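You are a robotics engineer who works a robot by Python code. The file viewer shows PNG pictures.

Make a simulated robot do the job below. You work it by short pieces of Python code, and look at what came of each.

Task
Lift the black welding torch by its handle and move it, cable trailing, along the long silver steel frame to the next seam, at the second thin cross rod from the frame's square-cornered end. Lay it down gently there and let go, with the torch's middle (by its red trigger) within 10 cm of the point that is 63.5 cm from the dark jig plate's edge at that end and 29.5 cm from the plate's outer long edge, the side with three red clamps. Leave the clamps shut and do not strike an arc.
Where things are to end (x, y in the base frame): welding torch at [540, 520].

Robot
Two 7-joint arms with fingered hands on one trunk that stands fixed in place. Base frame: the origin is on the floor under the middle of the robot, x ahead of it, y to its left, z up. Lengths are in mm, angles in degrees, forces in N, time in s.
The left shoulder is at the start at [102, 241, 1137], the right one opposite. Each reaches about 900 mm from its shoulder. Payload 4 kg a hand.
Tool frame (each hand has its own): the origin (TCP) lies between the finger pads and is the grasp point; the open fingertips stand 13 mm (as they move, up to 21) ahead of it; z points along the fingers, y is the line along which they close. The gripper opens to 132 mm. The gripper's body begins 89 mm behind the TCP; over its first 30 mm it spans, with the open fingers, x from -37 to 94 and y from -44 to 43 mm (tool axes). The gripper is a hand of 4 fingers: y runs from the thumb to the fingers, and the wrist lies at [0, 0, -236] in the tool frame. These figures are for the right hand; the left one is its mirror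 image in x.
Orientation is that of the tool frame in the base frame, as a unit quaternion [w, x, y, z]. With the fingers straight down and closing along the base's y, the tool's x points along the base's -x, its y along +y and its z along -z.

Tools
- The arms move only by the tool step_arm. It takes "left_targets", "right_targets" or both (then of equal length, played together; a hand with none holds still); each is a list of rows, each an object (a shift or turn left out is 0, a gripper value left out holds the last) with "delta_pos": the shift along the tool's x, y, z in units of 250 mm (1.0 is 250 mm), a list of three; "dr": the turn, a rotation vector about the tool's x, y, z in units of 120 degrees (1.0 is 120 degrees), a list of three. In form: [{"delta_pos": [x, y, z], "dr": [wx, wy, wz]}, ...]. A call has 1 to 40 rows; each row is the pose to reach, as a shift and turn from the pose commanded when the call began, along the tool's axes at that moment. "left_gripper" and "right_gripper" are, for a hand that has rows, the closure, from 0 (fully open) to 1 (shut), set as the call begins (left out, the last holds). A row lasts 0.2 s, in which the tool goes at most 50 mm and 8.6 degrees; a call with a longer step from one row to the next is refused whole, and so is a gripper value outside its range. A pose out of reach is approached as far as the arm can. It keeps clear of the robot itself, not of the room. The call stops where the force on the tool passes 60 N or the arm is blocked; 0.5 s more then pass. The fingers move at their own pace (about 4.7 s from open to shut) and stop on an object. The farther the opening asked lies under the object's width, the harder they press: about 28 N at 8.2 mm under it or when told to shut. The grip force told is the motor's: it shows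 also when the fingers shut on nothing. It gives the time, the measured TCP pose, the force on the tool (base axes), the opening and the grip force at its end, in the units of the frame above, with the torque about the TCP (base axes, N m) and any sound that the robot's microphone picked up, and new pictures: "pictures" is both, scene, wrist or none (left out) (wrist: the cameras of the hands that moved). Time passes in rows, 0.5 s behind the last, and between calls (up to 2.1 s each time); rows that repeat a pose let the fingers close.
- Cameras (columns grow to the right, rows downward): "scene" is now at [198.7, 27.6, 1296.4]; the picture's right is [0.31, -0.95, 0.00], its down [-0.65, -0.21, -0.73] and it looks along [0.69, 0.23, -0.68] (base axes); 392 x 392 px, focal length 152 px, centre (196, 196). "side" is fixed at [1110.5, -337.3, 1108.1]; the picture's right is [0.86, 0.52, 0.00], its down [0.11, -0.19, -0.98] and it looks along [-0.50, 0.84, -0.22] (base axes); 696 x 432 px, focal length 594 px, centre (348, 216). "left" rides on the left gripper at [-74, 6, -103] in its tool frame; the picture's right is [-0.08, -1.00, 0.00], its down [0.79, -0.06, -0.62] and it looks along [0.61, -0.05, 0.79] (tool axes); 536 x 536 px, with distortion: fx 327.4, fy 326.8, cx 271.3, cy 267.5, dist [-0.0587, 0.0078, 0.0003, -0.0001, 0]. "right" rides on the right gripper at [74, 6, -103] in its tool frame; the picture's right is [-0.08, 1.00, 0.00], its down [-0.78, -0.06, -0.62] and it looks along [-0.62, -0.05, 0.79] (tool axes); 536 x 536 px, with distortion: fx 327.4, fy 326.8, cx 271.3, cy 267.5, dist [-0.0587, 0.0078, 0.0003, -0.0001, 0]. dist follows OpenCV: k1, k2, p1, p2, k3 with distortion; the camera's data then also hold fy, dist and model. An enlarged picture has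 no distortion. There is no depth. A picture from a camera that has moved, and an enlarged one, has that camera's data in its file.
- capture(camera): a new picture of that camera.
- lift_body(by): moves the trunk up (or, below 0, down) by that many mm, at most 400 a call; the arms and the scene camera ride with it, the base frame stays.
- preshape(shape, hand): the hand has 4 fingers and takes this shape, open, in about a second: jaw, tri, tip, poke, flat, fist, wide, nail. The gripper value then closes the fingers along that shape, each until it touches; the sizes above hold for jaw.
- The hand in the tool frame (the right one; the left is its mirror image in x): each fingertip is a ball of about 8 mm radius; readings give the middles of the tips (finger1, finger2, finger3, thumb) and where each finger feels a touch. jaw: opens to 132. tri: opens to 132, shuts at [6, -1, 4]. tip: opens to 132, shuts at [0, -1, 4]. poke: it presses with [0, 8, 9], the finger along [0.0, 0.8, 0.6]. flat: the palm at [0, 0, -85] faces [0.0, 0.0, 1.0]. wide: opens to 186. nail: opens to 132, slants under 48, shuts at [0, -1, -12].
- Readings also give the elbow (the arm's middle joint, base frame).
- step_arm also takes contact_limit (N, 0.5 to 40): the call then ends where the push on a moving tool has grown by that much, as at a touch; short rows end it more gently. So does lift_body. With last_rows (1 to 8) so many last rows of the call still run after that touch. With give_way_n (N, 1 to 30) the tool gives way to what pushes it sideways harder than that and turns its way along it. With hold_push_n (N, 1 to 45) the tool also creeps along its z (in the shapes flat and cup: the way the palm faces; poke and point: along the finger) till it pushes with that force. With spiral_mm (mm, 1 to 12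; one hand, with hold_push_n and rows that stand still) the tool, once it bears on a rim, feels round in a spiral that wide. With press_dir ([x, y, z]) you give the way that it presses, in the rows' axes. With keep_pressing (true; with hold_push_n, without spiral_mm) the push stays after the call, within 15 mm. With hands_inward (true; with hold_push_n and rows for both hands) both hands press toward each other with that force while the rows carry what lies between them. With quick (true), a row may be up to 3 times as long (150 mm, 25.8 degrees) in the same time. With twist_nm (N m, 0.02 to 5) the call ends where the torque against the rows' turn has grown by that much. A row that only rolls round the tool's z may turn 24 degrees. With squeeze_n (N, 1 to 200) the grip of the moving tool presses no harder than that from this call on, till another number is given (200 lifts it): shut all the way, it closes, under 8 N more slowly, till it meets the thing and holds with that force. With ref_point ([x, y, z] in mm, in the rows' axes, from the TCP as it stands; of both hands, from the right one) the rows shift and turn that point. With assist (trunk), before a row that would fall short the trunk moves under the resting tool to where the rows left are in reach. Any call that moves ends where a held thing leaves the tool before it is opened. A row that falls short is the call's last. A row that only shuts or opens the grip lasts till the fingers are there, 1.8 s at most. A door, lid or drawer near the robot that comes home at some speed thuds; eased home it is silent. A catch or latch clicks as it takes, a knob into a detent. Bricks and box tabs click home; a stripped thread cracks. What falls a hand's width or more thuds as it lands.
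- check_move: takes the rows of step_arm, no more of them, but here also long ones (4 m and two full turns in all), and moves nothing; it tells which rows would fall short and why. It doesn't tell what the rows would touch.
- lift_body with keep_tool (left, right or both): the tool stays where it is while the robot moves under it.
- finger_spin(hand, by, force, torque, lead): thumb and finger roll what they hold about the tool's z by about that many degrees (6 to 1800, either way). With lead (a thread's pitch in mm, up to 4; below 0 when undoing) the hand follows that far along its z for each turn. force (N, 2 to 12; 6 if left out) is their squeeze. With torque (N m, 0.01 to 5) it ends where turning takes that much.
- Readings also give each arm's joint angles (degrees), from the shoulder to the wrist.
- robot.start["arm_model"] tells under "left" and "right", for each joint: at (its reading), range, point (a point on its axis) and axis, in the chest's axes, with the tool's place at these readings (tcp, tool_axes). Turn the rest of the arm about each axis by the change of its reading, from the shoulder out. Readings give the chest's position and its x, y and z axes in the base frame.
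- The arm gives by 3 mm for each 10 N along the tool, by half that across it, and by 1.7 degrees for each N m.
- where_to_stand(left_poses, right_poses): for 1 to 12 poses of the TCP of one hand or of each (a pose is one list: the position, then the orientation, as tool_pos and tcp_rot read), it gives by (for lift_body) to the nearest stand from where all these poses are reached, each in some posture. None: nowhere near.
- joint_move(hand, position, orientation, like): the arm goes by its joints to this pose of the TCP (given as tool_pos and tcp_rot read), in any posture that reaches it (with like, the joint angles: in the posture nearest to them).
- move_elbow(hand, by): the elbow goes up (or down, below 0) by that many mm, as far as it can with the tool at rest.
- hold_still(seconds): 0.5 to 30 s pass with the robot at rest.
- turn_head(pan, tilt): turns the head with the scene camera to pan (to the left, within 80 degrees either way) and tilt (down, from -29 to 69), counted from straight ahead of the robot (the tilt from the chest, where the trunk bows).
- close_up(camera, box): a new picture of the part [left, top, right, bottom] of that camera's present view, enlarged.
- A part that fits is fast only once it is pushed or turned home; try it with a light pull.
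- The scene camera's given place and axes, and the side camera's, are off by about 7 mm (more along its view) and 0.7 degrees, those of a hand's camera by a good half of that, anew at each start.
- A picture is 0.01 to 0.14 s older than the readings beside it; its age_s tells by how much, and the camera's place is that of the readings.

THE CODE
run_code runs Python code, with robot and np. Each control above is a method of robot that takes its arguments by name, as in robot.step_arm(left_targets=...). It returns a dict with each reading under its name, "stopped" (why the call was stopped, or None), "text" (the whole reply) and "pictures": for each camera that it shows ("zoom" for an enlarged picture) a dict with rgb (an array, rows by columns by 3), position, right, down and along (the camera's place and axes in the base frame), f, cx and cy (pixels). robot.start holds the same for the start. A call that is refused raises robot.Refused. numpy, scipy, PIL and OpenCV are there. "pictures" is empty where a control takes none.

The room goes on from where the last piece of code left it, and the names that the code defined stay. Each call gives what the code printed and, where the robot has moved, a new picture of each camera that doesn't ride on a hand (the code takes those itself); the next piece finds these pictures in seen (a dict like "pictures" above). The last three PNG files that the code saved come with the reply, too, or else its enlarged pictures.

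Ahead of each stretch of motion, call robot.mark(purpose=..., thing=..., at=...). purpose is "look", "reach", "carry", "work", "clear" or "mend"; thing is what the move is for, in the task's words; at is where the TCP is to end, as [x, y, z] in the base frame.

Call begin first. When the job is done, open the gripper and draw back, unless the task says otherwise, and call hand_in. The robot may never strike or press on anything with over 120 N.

Request:
begin()

```text
The code runs in /workdir/runs/start0.
time: 0.0
left_tool_pos: [321.5, 413.9, 1006.2]
left_tcp_rot: [0.0, 0.0, 1.0, -0.001]
left_wrist_force: [0.1, 0.3, 0.2]
left_torque: [-0.01, 0.0, -0.01]
left_finger_gap: 131.8
left_gripper_force: 0.0
left_shape: jaw
left_fingertips: [[-22.7, 74.2, 5.0], [-0.3, 73.7, 4.4], [23.5, 74.6, 5.1], [-0.1, -76.0, 4.5]]
left_joint angles: [169.3, -14.9, -52.7, 137.1, 37.7, -46.9, 13.0]
left_elbow: [247.3, 175.3, 1441.7]
right_tool_pos: [569.2, 14.8, 972.8]
right_tcp_rot: [0.0, 0.0, 1.0, 0.001]
right_wrist_force: [-0.2, -0.2, 0.4]
right_torque: [-0.02, -0.02, -0.02]
right_finger_gap: 132.0
right_gripper_force: 0.1
right_shape: jaw
right_fingertips: [[22.8, 74.0, 4.5], [0.1, 74.1, 4.9], [-23.3, 74.3, 5.2], [0.7, -74.8, 4.4]]
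right_joint angles: [144.7, -6.2, 38.8, 82.4, -28.1, -58.6, -42.2]
right_elbow: [364.7, -185.9, 1353.5]
trunk travel left (down, up): [-152.0, 199.0]
chest position: [82.3, 1.2, 1140.8]
chest axes: [[0.9793, 0.0, -0.2024], [0.0, 1.0, 0.0], [0.2024, 0.0, 0.9793]]
head pan, tilt: [18.1, 43.1]
at 0 s; pictures: scene, side
```

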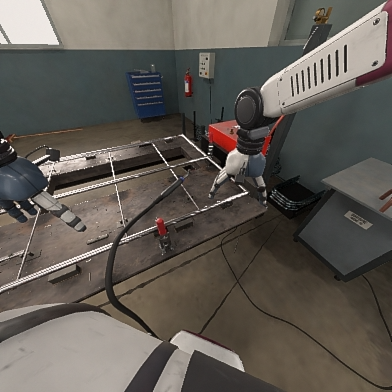

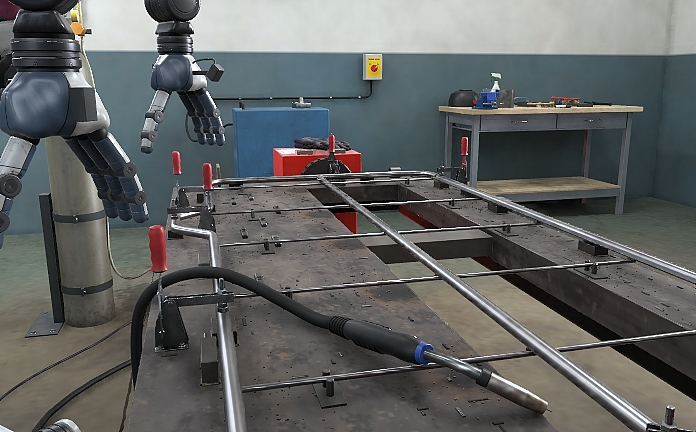

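```python
from PIL import Image
import json
S=robot.start
print(S.keys())
for k,v in S['pictures'].items():
    print(k,{a:b for a,b in v.items() if a!='rgb'})
print(S['arm_model'])
z1=robot.close_up(camera='scene',box=[120,130,250,260])
z2=robot.close_up(camera='side',box=[290,270,570,432])
z3=robot.close_up(camera='scene',box=[0,100,280,380])
for i,z in enumerate([z1,z2,z3]):
    p=z['pictures']['zoom'];print({a:b for a,b in p.items() if a!='rgb'},p['rgb'].shape)
    Image.fromarray(p['rgb']).save(f'z{i}.png')
```

```text
dict_keys(['stopped', 'text', 'time', 'left_tool_pos', 'left_tcp_rot', 'left_wrist_force', 'left_torque', 'left_finger_gap', 'left_gripper_force', 'left_shape', 'left_fingertips', 'left_joint angles', 'left_elbow', 'right_tool_pos', 'right_tcp_rot', 'right_wrist_force', 'right_torque', 'right_finger_gap', 'right_gripper_force', 'right_shape', 'right_fingertips', 'right_joint angles', 'right_elbow', 'trunk travel left (down, up)', 'chest position', 'chest axes', 'head pan, tilt', 'pictures', 'arm_model'])
scene {'position': array([ 198.7,   27.6, 1296.4]), 'right': array([ 0.3113, -0.9503,  0.    ]), 'down': array([-0.6489, -0.2126, -0.7305]), 'along': array([ 0.6942,  0.2274, -0.6829]), 'f': 151.5, 'cx': 196.0, 'cy': 196.0, 'age_s': 0.046}
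right {'position': array([ 492.5,   22.2, 1075.4]), 'right': array([7.650e-02, 9.971e-01, 4.000e-04]), 'down': array([ 0.7855, -0.0605,  0.6158]), 'along': array([ 0.6141, -0.0468, -0.7879]), 'f': 327.4, 'cx': 271.3, 'cy': 267.5, 'fy': 326.8, 'dist': array([-0.0587,  0.0078,  0.0003, -0.0001,  0.    ]), 'model': 'radial', 'age_s': 0.035}
left {'position': array([ 397.8,  420. , 1110.5]), 'right': array([ 7.76e-02, -9.97e-01,  7.00e-04]), 'down': array([-0.7846, -0.0607,  0.617 ]), 'along': array([-0.6151, -0.0485, -0.787 ]), 'f': 327.4, 'cx': 271.3, 'cy': 267.5, 'fy': 326.8, 'dist': array([-0.0587,  0.0078,  0.0003, -0.0001,  0.    ]), 'model': 'radial', 'age_s': 0.036}
side {'position': array([1110.5, -337.3, 1108.1]), 'right': array([0.8563, 0.5165, 0.    ]), 'down': array([ 0.1124, -0.1864, -0.976 ]), 'along': array([-0.5041,  0.8358, -0.2177]), 'f': 593.5, 'cx': 348.0, 'cy': 216.0, 'age_s': 0.032}
{'left': {'at': [169.32, -14.89, -52.69, 137.13, 37.71, -46.89, 13.04], 'range': [[-66.0, 170.0], [-23.0, 147.0], [-147.0, 147.0], [2.0, 144.0], [-164.0, 164.0], [-115.0, 115.0], [-172.0, 172.0]], 'point': [[20.0, 170.2, 0.0], [20.0, 241.2, 0.0], [38.4, 214.7, 97.8], [100.7, 176.4, 328.6], [149.0, 260.3, 285.8], [213.5, 413.5, 148.8], [224.7, 413.5, 95.0]], 'axis': [[0.0, -1.0, 0.0], [-0.9827, 0.0, 0.1853], [-0.1791, 0.257, -0.9497], [-0.7527, 0.5858, 0.3004], [-0.2998, -0.7113, 0.6358], [0.954, -0.2257, 0.1973], [-0.2025, 0.0, 0.9793]], 'slides': [False, False, False, False, False, False, False], 'tcp': [261.4, 413.5, -82.6], 'tool_axes': [[-0.9793, 0.0001, -0.2025], [0.0001, 1.0, 0.0001], [0.2025, 0.0, -0.9793]]}, 'right': {'at': [144.66, -6.2, 38.82, 82.41, -28.06, -58.57, -42.23], 'range': [[-66.0, 170.0], [-23.0, 147.0], [-147.0, 147.0], [2.0, 144.0], [-164.0, 164.0],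 [-115.0, 115.0], [-172.0, 172.0]], 'point': [[20.0, -170.2, 0.0], [20.0, -241.2, 0.0], [79.2, -230.1, 83.5], [235.5, -185.2, 262.9], [318.1, -120.4, 249.4], [461.8, 15.8, 164.5], [473.0, 15.8, 110.6]], 'axis': [[0.0, -1.0, 0.0], [0.8157, 0.0, -0.5785], [0.5751, 0.1079, 0.8109], [-0.56, 0.7746, 0.294], [0.6672, 0.6319, -0.3943], [0.7252, -0.672, 0.1501], [0.2027, 0.0001, -0.9792]], 'slides': [False, False, False, False, False, False, False], 'tcp': [509.7, 15.8, -66.9], 'tool_axes': [[-0.9792, -0.0001, -0.2027], [-0.0001, 1.0, 0.0], [0.2027, 0.0001, -0.9792]]}}
{'position': array([ 198.7,   27.6, 1296.4]), 'right': array([ 0.3113, -0.9503,  0.    ]), 'down': array([-0.6489, -0.2126, -0.7305]), 'along': array([ 0.6942,  0.2274, -0.6829]), 'f': 456.7, 'cx': 229.2, 'cy': 199.0, 'age_s': 0.046} (392, 392, 3)
{'position': array([1110.5, -337.3, 1108.1]), 'right': array([0.8563, 0.5165, 0.    ]), 'down': array([ 0.1124, -0.1864, -0.976 ]), 'along': array([-0.5041,  0.8358, -0.2177]), 'f': 1475.2, 'cx': 144.2, 'cy': -104.9, 'age_s': 0.032} (432, 696, 3)
{'position': array([ 198.7,   27.6, 1296.4]), 'right': array([ 0.3113, -0.9503,  0.    ]), 'down': array([-0.6489, -0.2126, -0.7305]), 'along': array([ 0.6942,  0.2274, -0.6829]), 'f': 212.0, 'cx': 274.4, 'cy': 134.4, 'age_s': 0.046} (392, 392, 3)
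at 0 s; pictures: z0.png, z1.png, z2.png
```

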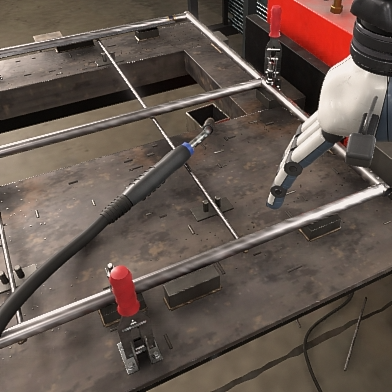

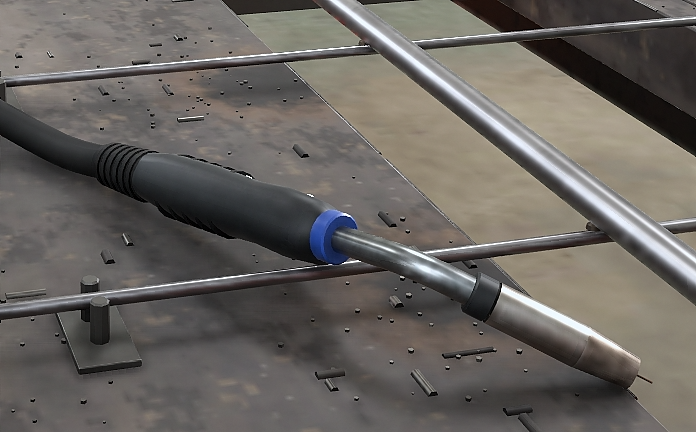

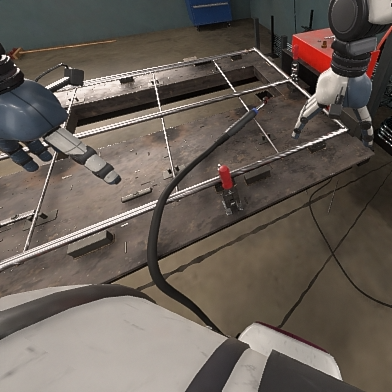

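```python
r=robot.capture(camera='right')['pictures']['right']; l=robot.capture(camera='left')['pictures']['left']
Image.fromarray(r['rgb']).resize((1072,1072),Image.LANCZOS).save('r.png');Image.fromarray(l['rgb']).save('l.png')
z=robot.close_up(camera='scene',box=[140,155,205,220])['pictures']['zoom']
print({a:b for a,b in z.items() if a!='rgb'})
Image.fromarray(z['rgb']).resize((784,784),Image.LANCZOS).save('z.png');zs=z
```

```text
{'position': array([ 198.7,   27.6, 1296.4]), 'right': array([ 0.3113, -0.9503,  0.    ]), 'down': array([-0.6489, -0.2126, -0.7305]), 'along': array([ 0.6942,  0.2274, -0.6829]), 'f': 913.4, 'cx': 337.7, 'cy': 247.3, 'age_s': 0.046}
at 0 s; pictures: r.png, l.png, z.png
```

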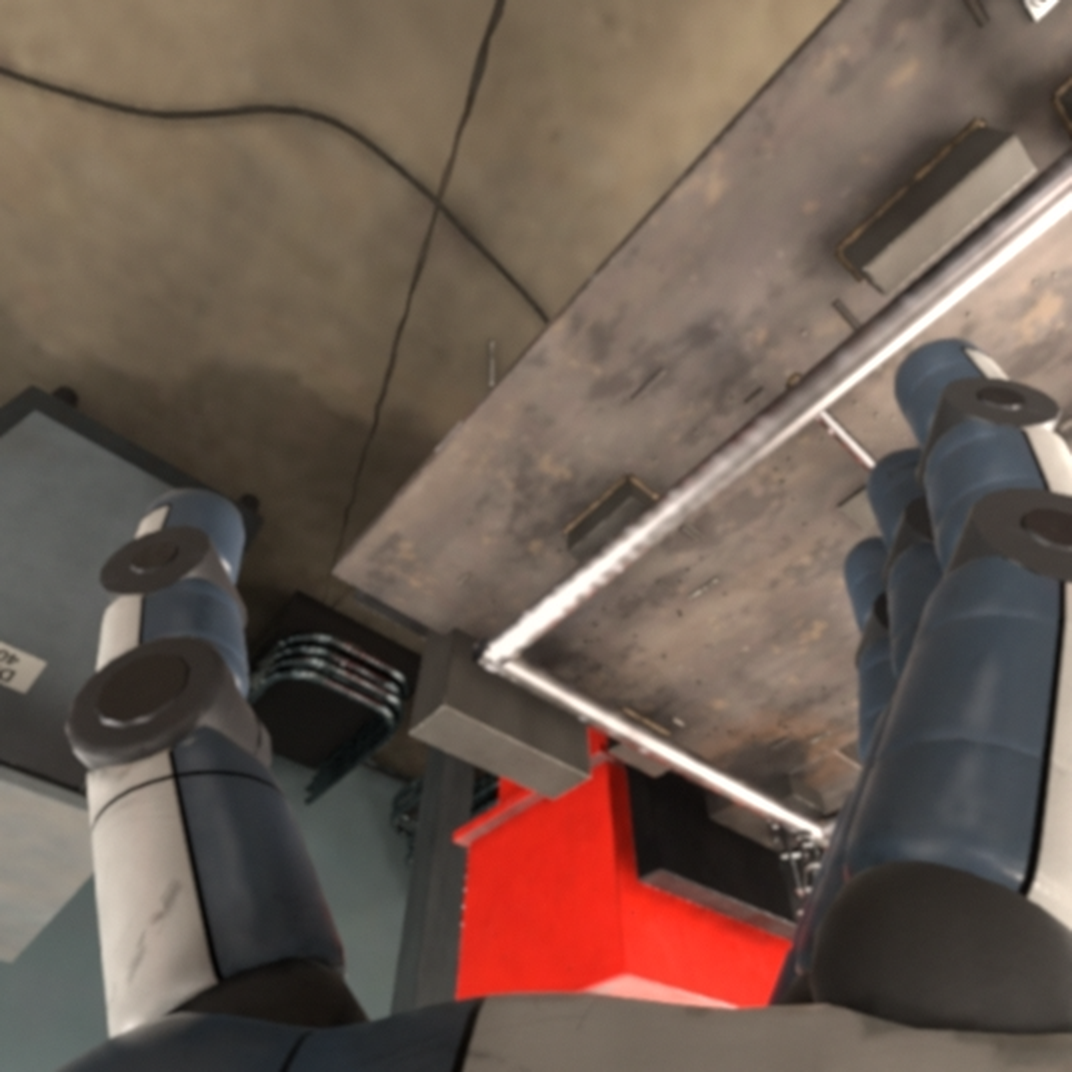

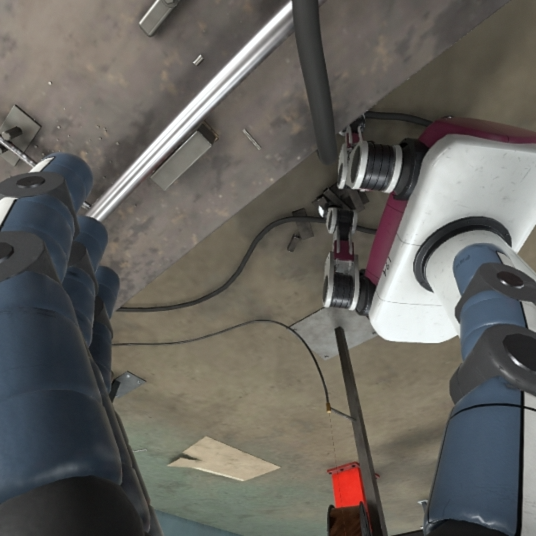

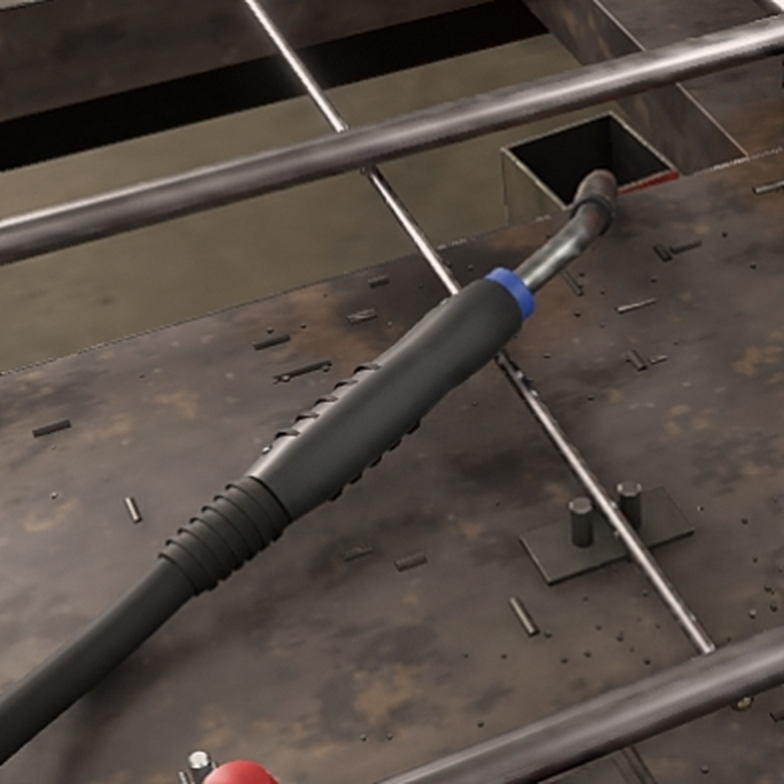

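```python
import cv2
def ray(c,u,v):
    if 'dist' in c and c['dist'] is not None:
        K=np.array([[c['f'],0,c['cx']],[0,c.get('fy',c['f']),c['cy']],[0,0,1]])
        x,y=cv2.undistortPoints(np.array([[[u,v]]],float),K,np.array(c['dist'],float))[0,0]
    else: x=(u-c['cx'])/c['f'];y=(v-c['cy'])/c['f']
    d=np.array(c['along'])+x*np.array(c['right'])+y*np.array(c['down']);return np.array(c['position'],float),d/np.linalg.norm(d)
def tri(*obs):
    A=np.zeros((3,3));b=np.zeros(3);R=[ray(*o) for o in obs]
    for p,d in R:
        M=np.eye(3)-np.outer(d,d);A+=M;b+=M@p
    X=np.linalg.solve(A,b)
    return X.round(1),[round(float(np.linalg.norm(np.cross(X-p,d))),1) for p,d in R]
def onz(c,u,v,z):
    p,d=ray(c,u,v);return (p+d*(z-p[2])/d[2]).round(1)
def proj(c,X):
    d=np.array(X,float)-c['position'];q=np.array([d@c['right'],d@c['down'],d@c['along']])
    if 'dist' in c:
        K=np.array([[c['f'],0,c['cx']],[0,c.get('fy',c['f']),c['cy']],[0,0,1]])
        return cv2.projectPoints(q[None],np.zeros(3),np.zeros(3),K,np.array(c['dist'],float))[0][0,0].round(1)
    return np.array([c['cx']+c['f']*q[0]/q[2],c['cy']+c['f']*q[1]/q[2]]).round(1)
sc=S['pictures']['scene'];sd=S['pictures']['side'];Z2=z2['pictures']['zoom'];Z1=z1['pictures']['zoom'];Z3=z3['pictures']['zoom']
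print('blue',tri((zs,510/2,293/2),(Z2,331,237)))
print('handle end',tri((zs,266/2,500/2),(Z2,141,175)))
print('spring end',tri((zs,182/2,572/2),(Z2,102,163)))
print('black ring',tri((zs,593/2,212/2),(Z2,483,297)))
print('tip',tri((zs,601/2,181/2),(Z2,634,373)))
print('pin1',tri((zs,581/2,506/2),(Z2,90,280)))
print('pin2',tri((zs,629/2,490/2),(Z2,99,302)))
print('rod1 x mid',tri((zs,368/2,168/2),(Z2,594,229)))
print('clamp top',tri((Z1,120,271),(sd,157,228)))
print('rod1 near',tri((Z1,238,238),(sd,243,390),(r,822/2,414/2)))
print('plate corner',tri((sc,268,210),(r,333/2,573/2)))
zz=robot.close_up(camera='side',box=[320,300,450,380])['pictures']['zoom']
Image.fromarray(zz['rgb']).save('z.png')
zz2=robot.close_up(camera='side',box=[110,200,390,374])['pictures']['zoom']
Image.fromarray(zz2['rgb']).save('z2.png')
zz3=robot.close_up(camera='scene',box=[70,150,190,270])['pictures']['zoom']
Image.fromarray(zz3['rgb']).resize((784,784),Image.LANCZOS).save('z3.png')
```

```text
blue (array([831.9, 315.2, 774.9]), [4.2, 4.2])
handle end (array([685. , 369.7, 756.2]), [4.4, 4.4])
spring end (array([643.9, 389.6, 746.9]), [3.5, 3.5])
black ring (array([915.9, 304.6, 768.7]), [3.9, 3.9])
tip (array([984.2, 325.6, 739.3]), [4.6, 4.6])
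pin1 (array([729.5, 243.3, 753.1]), [1.9, 1.9])
pin2 (array([745.6, 226.9, 752.8]), [2.1, 2.1])
rod1 x mid (array([934.9, 439.5, 754.8]), [4.8, 4.8])
clamp top (array([449.4, 230.9, 907.2]), [2.0, 2.0])
rod1 near (array([668.2, 162.2, 751.2]), [5.0, 7.6, 3.5])
plate corner (array([ 799.9, -158.5,  715.7]), [3.4, 3.4])
at 0 s; pictures: z.png, z2.png, z3.png
```

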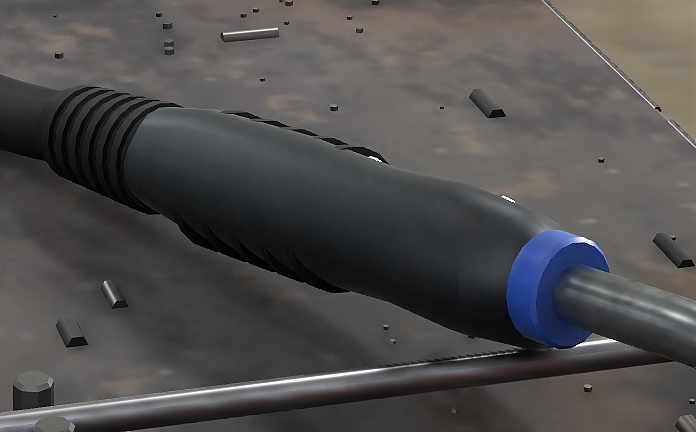

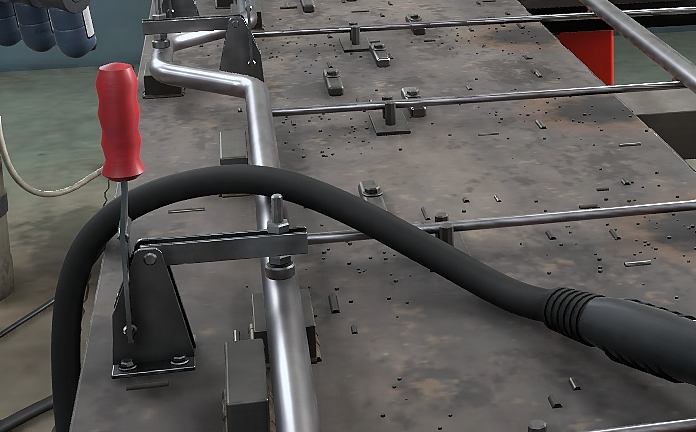

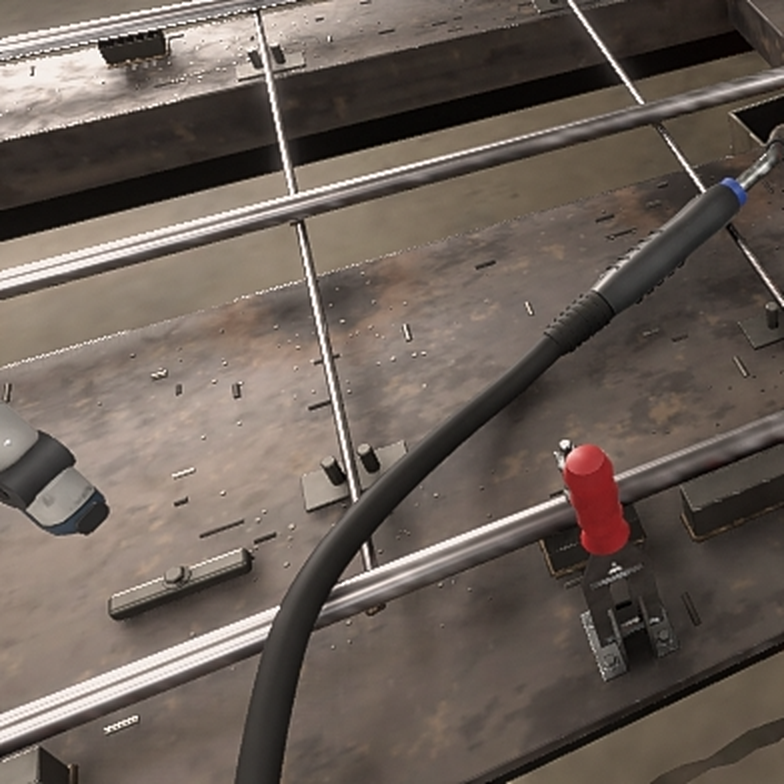

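```python
print('rod2 x mid',tri((zz3,297/2,220/2),(Z2,366,47)))
print('rod2 pinA',tri((zz3,365/2,450/2),(zz2,446,226)))
print('rod2 pinB',tri((zz3,328/2,462/2),(zz2,441,215)))
print('pad corner',tri((zs,549/2,582/2),(Z2,79,371)), tri((zs,693/2,532/2),(Z2,142,361)))
print('clamp bolt',tri((zz3,565/2,444/2),(zz2,277,196)))
print('stub',tri((zs,133/2,509/2),(Z2,190,119)), tri((zs,524/2,616/2),(Z2,26,294)))
for nm,(u,v) in dict(rod2near=(371,568),rod2mid=(297,220),rod2far=(258,15)).items(): print(nm,onz(zz3,u/2,v/2,752))
for nm,(u,v) in dict(rod1near=(710,650),rod1mid=(368,168),rod1far=(250,0)).items(): print(nm,onz(zs,u/2,v/2,752))
# cable
cs=[(550,345),(500,388),(450,428),(400,478),(350,535),(310,590),(282,650),(266,720),(257,780)]
cd=np.array([(548,305),(500,288),(450,262),(400,235),(350,208),(300,188),(250,179),(200,181),(150,196),(110,220),(80,255),(67,300),(65,360),(64,430)],float)
from scipy.interpolate import splprep,splev
t,_=splprep(cd.T,s=0);D=np.array(splev(np.linspace(0,1,600),t)).T
for c,pts in ((zz3,[(u/2,v/2) for u,v in cs]),(Z3,[(152,250),(154,270),(165,288)])):
  for u,v in pts:
    best=min((tri((c,u,v),(zz2,a,b)) for a,b in D),key=lambda q:q[1][0]);print('cable',best)
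zl=robot.close_up(camera='left',box=[230,0,480,250])['pictures']['zoom']
Image.fromarray(zl['rgb']).save('z.png')
zl2=robot.close_up(camera='side',box=[0,280,245,432])['pictures']['zoom']
Image.fromarray(zl2['rgb']).save('z2.png')
zl3=robot.close_up(camera='scene',box=[80,240,200,360])['pictures']['zoom']
Image.fromarray(zl3['rgb']).save('z3.png')
```

```text
rod2 x mid (array([700.9, 675.4, 752.4]), [4.7, 4.7])
rod2 pinA (array([508.3, 462.6, 751.2]), [1.5, 1.5])
rod2 pinB (array([491.3, 479.6, 751.4]), [1.7, 1.7])
pad corner (array([721.9, 253.3, 700.9]), [9.7, 9.7]) (array([769.5, 211.8, 724.9]), [10.5, 10.5])
clamp bolt (array([509.3, 293.2, 822.6]), [1.5, 1.5])
stub (array([673.8, 433.7, 757.7]), [8.1, 8.1]) (array([682.4, 252.5, 728.4]), [2.0, 2.0])
rod2near [431.6 401.3 752. ]
rod2mid [706.5 682.6 752. ]
rod2far [1010.2  986.5  752. ]
rod1near [669.9 167.4 752. ]
rod1mid [945.7 446.8 752. ]
rod1far [1093.5  595.7  752. ]
cable (array([640.7, 393.1, 746.3]), [3.3, 3.3])
cable (array([604.8, 421.4, 729.4]), [0.0, 0.0])
cable (array([559.4, 435.9, 728.2]), [0.0, 0.0])
cable (array([497.1, 427.2, 750.5]), [0.0, 0.0])
cable (array([437.5, 412.6, 774.5]), [0.0, 0.0])
cable (array([396.5, 407. , 779.5]), [0.0, 0.0])
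cable (array([360.8, 397.2, 778.9]), [0.1, 0.1])
cable (array([327.6, 382.8, 772.1]), [0.0, 0.0])
cable (array([302.8, 372.5, 761.3]), [0.0, 0.0])
cable (array([280.3, 363.2, 746.5]), [0.1, 0.1])
cable (array([250.9, 349.3, 710.3]), [0.1, 0.1])
cable (array([234.2, 343.4, 617.4]), [0.1, 0.1])
at 0 s; pictures: z.png, z2.png, z3.png
```

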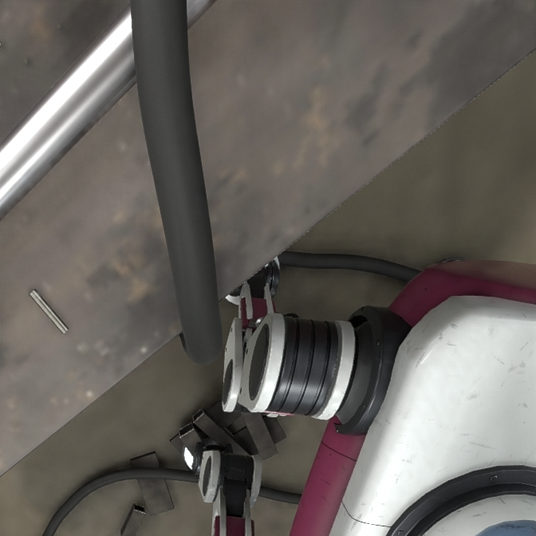

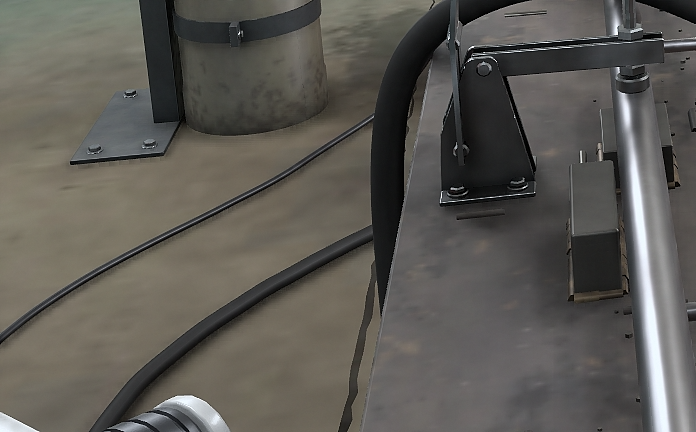

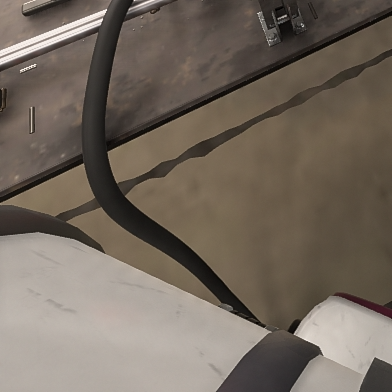

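```python
from scipy.spatial.transform import Rotation as Rot, Slerp
def q2R(q): return Rot.from_quat([q[1],q[2],q[3],q[0]])
def R2q(R): x,y,z,w=R.as_quat();return [w,x,y,z]
def mkrows(p0,R0,poses):
    return [dict(delta_pos=(R0.inv().apply(np.array(p)-p0)/250).tolist(),dr=((R0.inv()*R).as_rotvec(degrees=True)/120).tolist()) for p,R in poses]
def ease(n): 
    t=np.arange(1,n+1)/n;return 0.5-0.5*np.cos(np.pi*t)
def bez(P,t):
    P=[np.array(p,float) for p in P]
    while len(P)>1:P=[a*(1-t)+b*t for a,b in zip(P,P[1:])]
    return P[0]
def path(P,R0,R1,n):
    T=np.linspace(0,1,400);C=np.array([bez(P,t) for t in T]);L=np.r_[0,np.cumsum(np.linalg.norm(np.diff(C,axis=0),axis=1))]
    sl=Slerp([0,1],Rot.concatenate([R0,R1]))
    return [(bez(P,np.interp(s*L[-1],L,T)),sl(min(s,1))) for s in ease(n)]
def show(o):
    for k in o:
        if k.startswith('left') or k in('stopped','time','sound','chest position'):print(k,o[k])
hb=np.array([685,369.7,756.2]);hf=np.array([831.9,315.2,774.9]);ax=(hf-hb)/np.linalg.norm(hf-hb)
ty=np.cross([0,0,1],ax);ty/=np.linalg.norm(ty);tz=np.cross(-ax,ty)
Rg=Rot.from_matrix(np.c_[-ax,ty,tz]);G=hb+52*ax
p0=np.array(S['left_tool_pos']);R0=q2R(S['left_tcp_rot'])
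pre=G-85*tz;sh=np.array([-262,209,0])
print(G,pre,R2q(Rg))
print(robot.check_move(left_targets=mkrows(p0,R0,[(pre,Rg),(G+8*tz,Rg),(G+[0,0,130],Rg),(G+sh+[0,0,130],Rg),(G+sh,Rg),(G+sh+[0,0,180],Rg)]))['text'])
```

```text
[733.40936549 351.74009245 762.3623903 ] [723.96523304 355.24387202 846.7634086 ] [np.float64(0.05842442737974769), np.float64(0.17638570849056112), np.float64(0.9825297247984781), np.float64(-0.010488470482300971)]
every row is in reach
left fingertips at the last pose, as now bent (base frame): [[520.0, 622.0, 942.0], [498.0, 630.0, 939.0], [477.0, 638.0, 936.0], [446.0, 489.0, 940.0]]
at 0 s; pictures: scene, side
```

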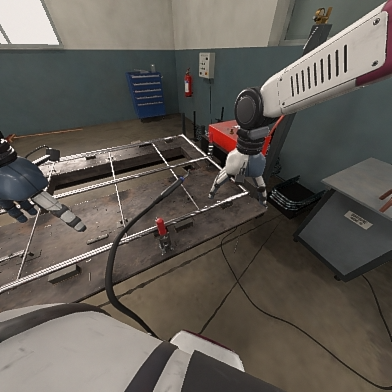

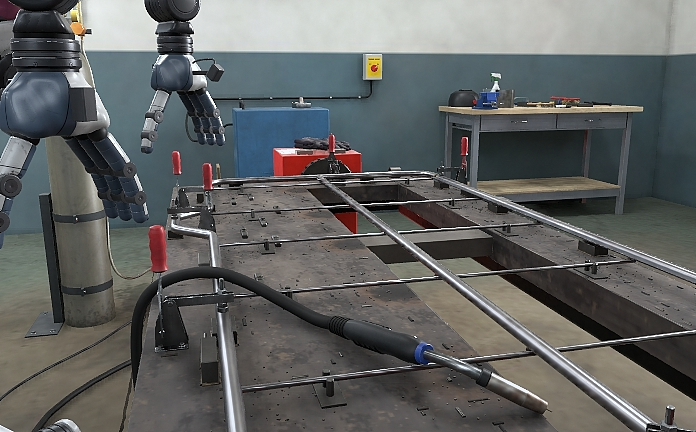

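```python
robot.mark(purpose='reach',thing='welding torch',at=G.round().tolist())
o=robot.step_arm(left_targets=mkrows(p0,R0,path([p0,pre-140*tz,pre],R0,Rg,18)),left_gripper=0.3,pictures='wrist')
cp,cR=pre.copy(),Rg
show(o);L1=o['pictures']['left']
Image.fromarray(L1['rgb']).resize((1072,1072),Image.LANCZOS).save('l.png')
print([proj(L1,x)*2 for x in (hb,G,hf)])
```

```text
stopped None
time 4.0
left_tool_pos [724.2, 354.3, 847.6]
left_tcp_rot [0.06, 0.174, 0.983, -0.009]
left_wrist_force [-0.2, -0.2, 0.5]
left_torque [-0.01, -0.02, 0.02]
left_finger_gap 90.4
left_gripper_force 0.1
left_shape jaw
left_fingertips [[-23.5, 54.8, 5.1], [-0.5, 54.2, 5.5], [23.0, 53.9, 5.2], [-0.5, -55.9, 2.0]]
left_joint angles [119.3, -3.0, -33.1, 56.3, 43.8, -56.4, 37.5]
left_elbow [442.2, 238.6, 1213.0]
left joints allow a turn about the tool's z of [240.0, -140.0]
chest position [82.3, 1.2, 1140.6]
[array([530.2, 487.6]), array([542.2, 345. ]), array([ 582.2, -124.4])]
at 4 s; pictures: scene, side, l.png
```

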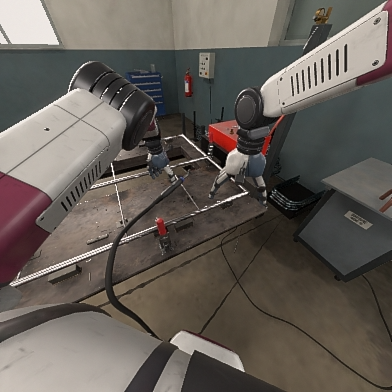

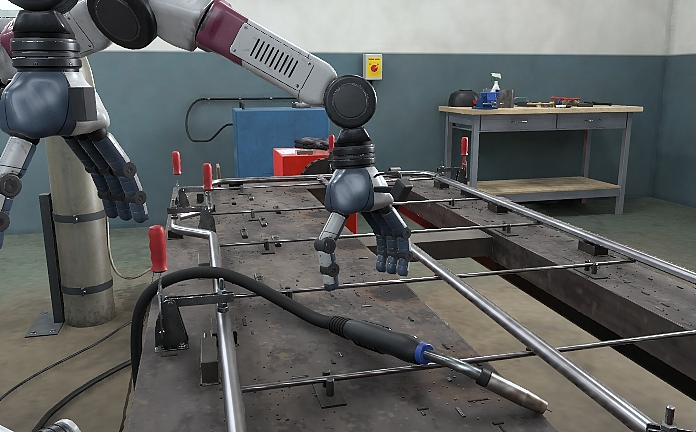

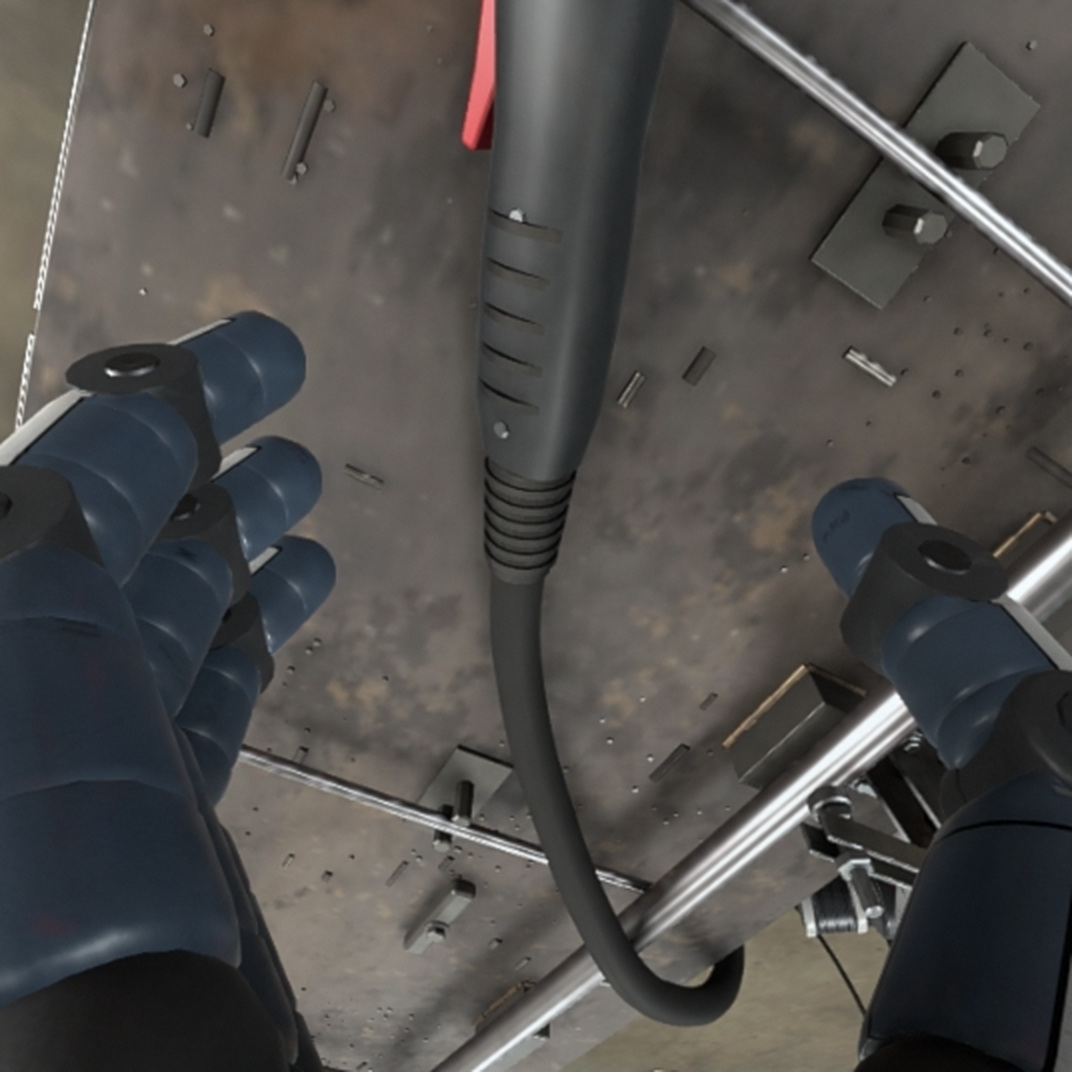

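```python
def loc(X): d=np.array(X)-hb;return np.array([d@ax,d@ty,-d@tz]).round(1)
for z in (745,752,760): X=onz(L1,478/2,148/2,z);print('trig',X,loc(X))
X=tri((L1,516/2,215/2),(zz,375,159));print('screw1',X,loc(X[0]))
X=tri((L1,502/2,430/2),(zs,267/2,449/2));print('screw0',X,loc(X[0]))
X=tri((L1,531/2,468/2),(Z2,141,175));print('handle end',X,loc(X[0]))
X=tri((L1,531/2,468/2),(zs,266/2,500/2));print('handle end',X,loc(X[0]))
X=tri((L1,519/2,566/2),(Z2,102,163));print('spring end',X,loc(X[0]))
print('pins',tri((L1,930/2,228/2),(Z2,90,280)),tri((L1,989/2,151/2),(Z2,99,302)),tri((L1,930/2,228/2),(zs,581/2,506/2)))
print('pad',tri((L1,881/2,308/2),(zs,549/2,582/2)),tri((L1,1040/2,103/2),(zs,693/2,532/2),(Z2,79,371)))
for (a,b,v,z) in ((496,675,5,772),(491,645,150,768),(481,625,280,764),(478,607,380,760),(486,580,462,757)):
    A=onz(L1,a/2,v/2,z);B=onz(L1,b/2,v/2,z);print(loc((A+B)/2),np.linalg.norm(A-B).round(1))
z=robot.close_up(camera='side',box=[290,230,530,379])['pictures']['zoom']
im=z['rgb'].copy();P=np.array(o['left_tool_pos']);Rm=q2R(o['left_tcp_rot'])
for t in o['left_fingertips']:
    u=proj(z,P+Rm.apply(t));cv2.circle(im,tuple(int(x) for x in u),3,(0,255,0),-1)
for t in (hb,G,hf):
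    u=proj(z,t);cv2.circle(im,tuple(int(x) for x in u),3,(255,255,0),-1)
Image.fromarray(im).save('z.png')
```

```text
trig [788.8 355.1 745. ] [100.3  22.4 -23.3]
trig [788.7 354.5 752. ] [101.3  21.8 -16.3]
trig [788.5 353.9 760. ] [102.3  21.2  -8.4]
screw1 (array([768.7, 346.9, 778.1]), [2.8, 2.8]) [88.4  7.7 11.5]
screw0 (array([709.7, 376.2, 766.8]), [5.6, 5.6]) [22.  14.7  8. ]
handle end (array([687.2, 366.8, 752.6]), [3.3, 3.3]) [ 2.6 -2.  -3.9]
handle end (array([690.3, 370.8, 755.7]), [3.6, 3.6]) [ 4.5  2.9 -1. ]
spring end (array([645.7, 385.1, 745.2]), [1.6, 1.6]) [-43.2   0.8  -5.9]
pins (array([734.7, 233.7, 756.9]), [0.5, 0.5]) (array([751.1, 217. , 756.8]), [0.7, 0.7]) (array([732.3, 239.5, 757.2]), [5.9, 5.9])
pad (array([704.9, 244.5, 734.8]), [6.0, 6.0]) (array([754.4, 194.7, 733.9]), [6.3, 6.7, 1.8])
[135.3  -3.4  -0.2] 41.3
[104.7  -2.4  -0.6] 39.5
[71.4 -1.6 -0.7] 41.1
[40.2 -1.  -1. ] 40.3
[10.3 -0.2 -0.4] 31.9
at 4 s; pictures: z.png
```

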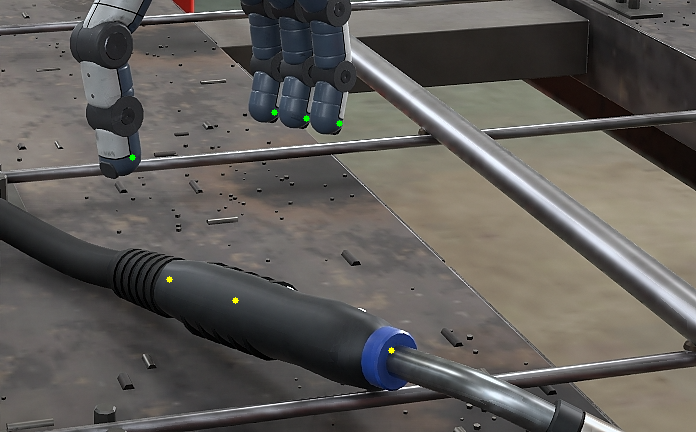

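```python
Gp=G+5*tz-0.5*ty
robot.mark(purpose='reach',thing='welding torch',at=Gp.round().tolist())
o=robot.step_arm(left_targets=mkrows(cp,cR,path([cp,Gp],cR,Rg,7)),left_gripper=0.45,pictures='wrist')
cp=Gp.copy();show(o);L2=o['pictures']['left']
Image.fromarray(L2['rgb']).resize((804,804),Image.LANCZOS).save('l.png')
z=robot.close_up(camera='side',box=[290,250,530,399])['pictures']['zoom'];Image.fromarray(z['rgb']).save('z.png')
```

```text
stopped None
time 5.9
left_tool_pos [733.4, 351.4, 758.4]
left_tcp_rot [0.059, 0.174, 0.983, -0.009]
left_wrist_force [0.6, -0.1, -0.2]
left_torque [0.02, 0.02, 0.0]
left_finger_gap 71.4
left_gripper_force 0.1
left_shape jaw
left_fingertips [[-23.4, 44.8, 5.1], [-0.4, 43.9, 4.8], [23.4, 43.6, 4.8], [-0.5, -45.1, 3.6]]
left_joint angles [106.4, -0.8, -33.1, 44.6, 45.9, -53.6, 40.3]
left_elbow [441.5, 252.6, 1139.0]
left joints allow a turn about the tool's z of [230.0, -130.0]
chest position [82.1, 1.1, 1141.1]
at 6 s; pictures: scene, side, l.png, z.png
```

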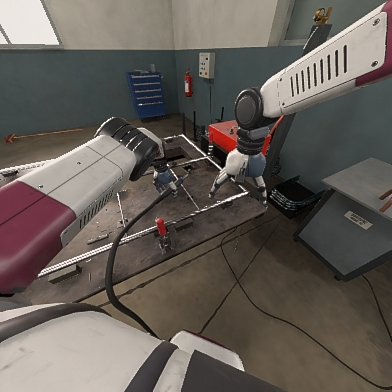

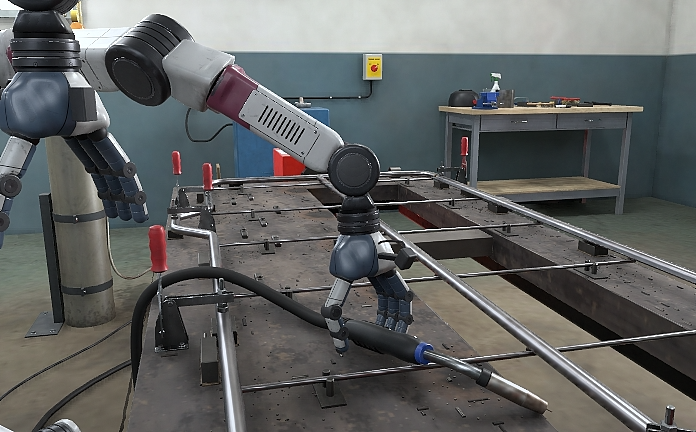

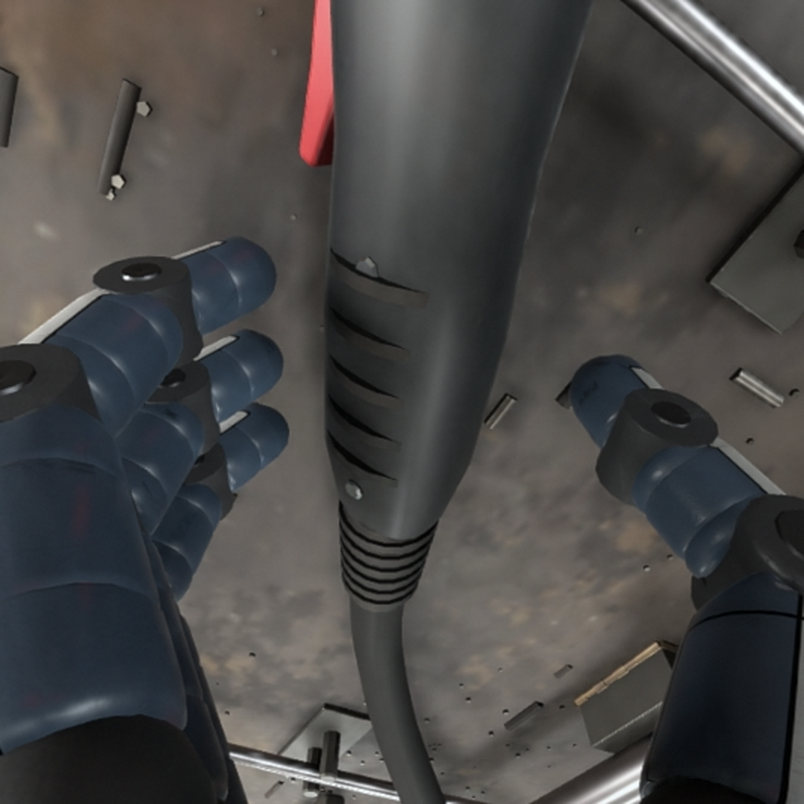

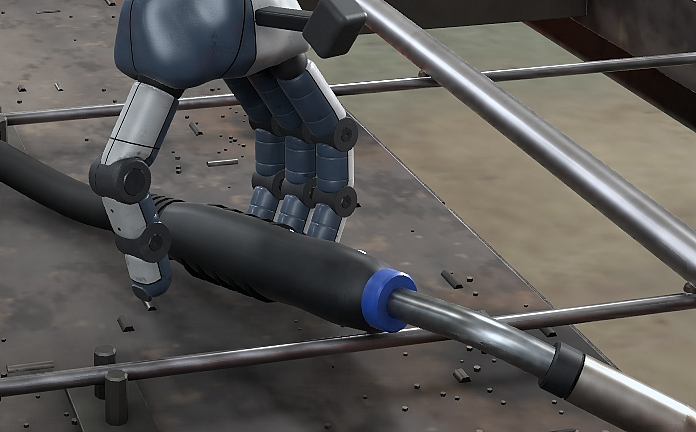

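```python
X=tri((L1,478/2,148/2),(L2,314/1.5,164/1.5));print('trig',X,loc(X[0]))
X=tri((L1,516/2,215/2),(L2,367/1.5,267/1.5));print('screw1',X,loc(X[0]))
X=tri((L1,502/2,430/2),(L2,354/1.5,491/1.5));print('screw0',X,loc(X[0]))
print('pad',tri((L1,812/2,259/2),(L2,710/1.5,283/1.5)),'spatter',tri((L1,330/2,105/2),(L2,143/1.5,108/1.5)))
o=robot.step_arm(left_targets=[{}],left_gripper=1.0,pictures='wrist')
show(o);L3=o['pictures']['left']
Image.fromarray(L3['rgb']).resize((804,804),Image.LANCZOS).save('l.png')
z=robot.close_up(camera='side',box=[290,260,570,432])['pictures']['zoom'];Image.fromarray(z['rgb']).save('z.png')
```

```text
trig (array([789.5, 353.9, 767.9]), [1.2, 1.2]) [104.1  21.5  -0.6]
screw1 (array([771.7, 348.5, 781. ]), [0.6, 0.6]) [91.  10.3 14.1]
screw0 (array([715.4, 370.5, 774.2]), [0.9, 0.9]) [30.2 11.3 14.5]
pad (array([729.4, 261. , 733.7]), [0.4, 0.4]) spatter (array([811.1, 391.1, 746. ]), [0.4, 0.4])
stopped None
time 8.1
left_tool_pos [734.6, 350.8, 757.3]
left_tcp_rot [0.059, 0.174, 0.983, -0.008]
left_wrist_force [-0.6, -0.6, -0.1]
left_mean force [-0.15, 0.02, -0.24]
left_torque [0.06, -0.02, 0.09]
left_finger_gap 37.1
left_gripper_force 27.7
left_shape jaw
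left_fingertips [[-22.8, 26.3, 5.1], [0.3, 26.5, 5.3], [23.8, 24.9, 3.8], [-0.7, -26.3, 3.3]]
left_touch [[-23.7, 21.1, 6.0], [0.0, 21.0, 5.3], [22.0, 19.7, 5.1], [0.4, -19.4, 3.2]]
left_joint angles [106.3, -0.8, -33.1, 44.8, 46.0, -53.4, 40.4]
left_elbow [441.5, 252.6, 1139.0]
left joints allow a turn about the tool's z of [230.0, -130.0]
chest position [82.2, 1.2, 1141.1]
at 9 s; pictures: scene, side, l.png, z.png
```

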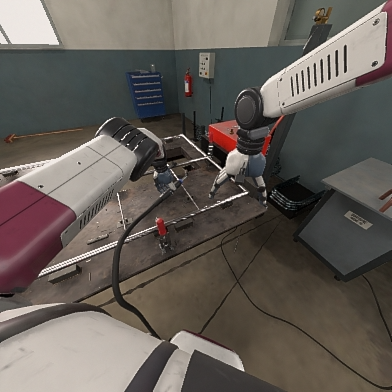

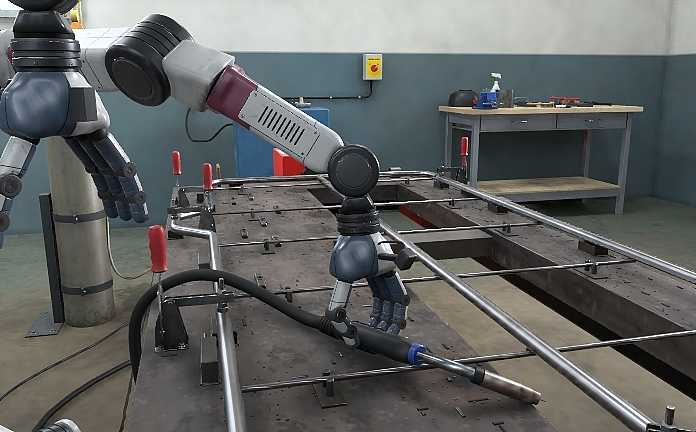

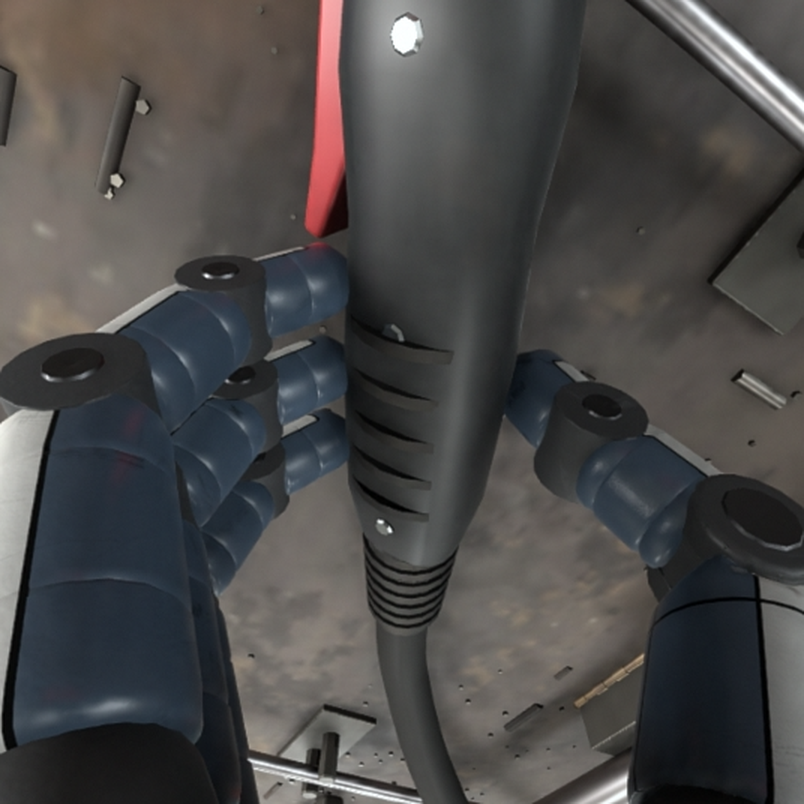

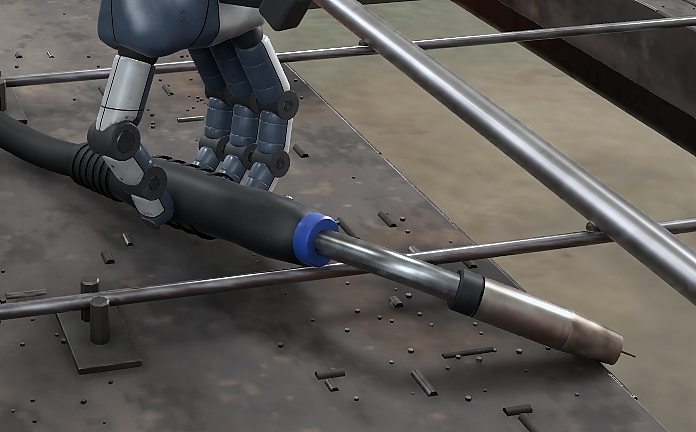

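```python
print(o['text'])
z=robot.close_up(camera='left',box=[150,90,290,230])['pictures']['zoom'];Image.fromarray(z['rgb']).save('z.png')
z=robot.close_up(camera='scene',box=[140,155,205,220])['pictures']['zoom'];zs2=z
Image.fromarray(z['rgb']).resize((784,784),Image.LANCZOS).save('z2.png')
z=robot.close_up(camera='side',box=[310,300,440,380])['pictures']['zoom'];Image.fromarray(z['rgb']).save('z3.png')
```

```text
time: 8.1
left_tool_pos: [734.6, 350.8, 757.3]
left_tcp_rot: [0.059, 0.174, 0.983, -0.008]
left_wrist_force: [-0.6, -0.6, -0.1]
left_mean force: [-0.15, 0.02, -0.24]
left_torque: [0.06, -0.02, 0.09]
left_finger_gap: 37.1
left_gripper_force: 27.7
left_shape: jaw
left_fingertips: [[-22.8, 26.3, 5.1], [0.3, 26.5, 5.3], [23.8, 24.9, 3.8], [-0.7, -26.3, 3.3]]
left_touch: [[-23.7, 21.1, 6.0], [0.0, 21.0, 5.3], [22.0, 19.7, 5.1], [0.4, -19.4, 3.2]]
left_joint angles: [106.3, -0.8, -33.1, 44.8, 46.0, -53.4, 40.4]
left_elbow: [441.5, 252.6, 1139.0]
right_tool_pos: [569.3, 14.8, 972.8]
right_tcp_rot: [0.0, 0.0, 1.0, 0.001]
right_wrist_force: [0.0, 0.2, 0.1]
right_mean force: [0.06, -0.07, 0.18]
right_torque: [0.02, 0.03, 0.01]
right_finger_gap: 132.0
right_gripper_force: 0.1
right_shape: jaw
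right_fingertips: [[22.8, 74.0, 4.5], [0.1, 74.1, 4.9], [-23.3, 74.3, 5.2], [0.7, -74.8, 4.4]]
right_joint angles: [144.6, -6.2, 38.8, 82.4, -28.1, -58.6, -42.2]
right_elbow: [364.7, -185.9, 1353.5]
left joints allow a turn about the tool's z of: [230.0, -130.0]
trunk travel left (down, up): [-152.0, 199.0]
chest position: [82.2, 1.2, 1141.1]
chest axes: [[0.9794, 0.0, -0.2017], [0.0, 1.0, 0.0], [0.2017, 0.0, 0.9794]]
head pan, tilt: [18.1, 43.1]
at 9 s; pictures: z.png, z2.png, z3.png
```

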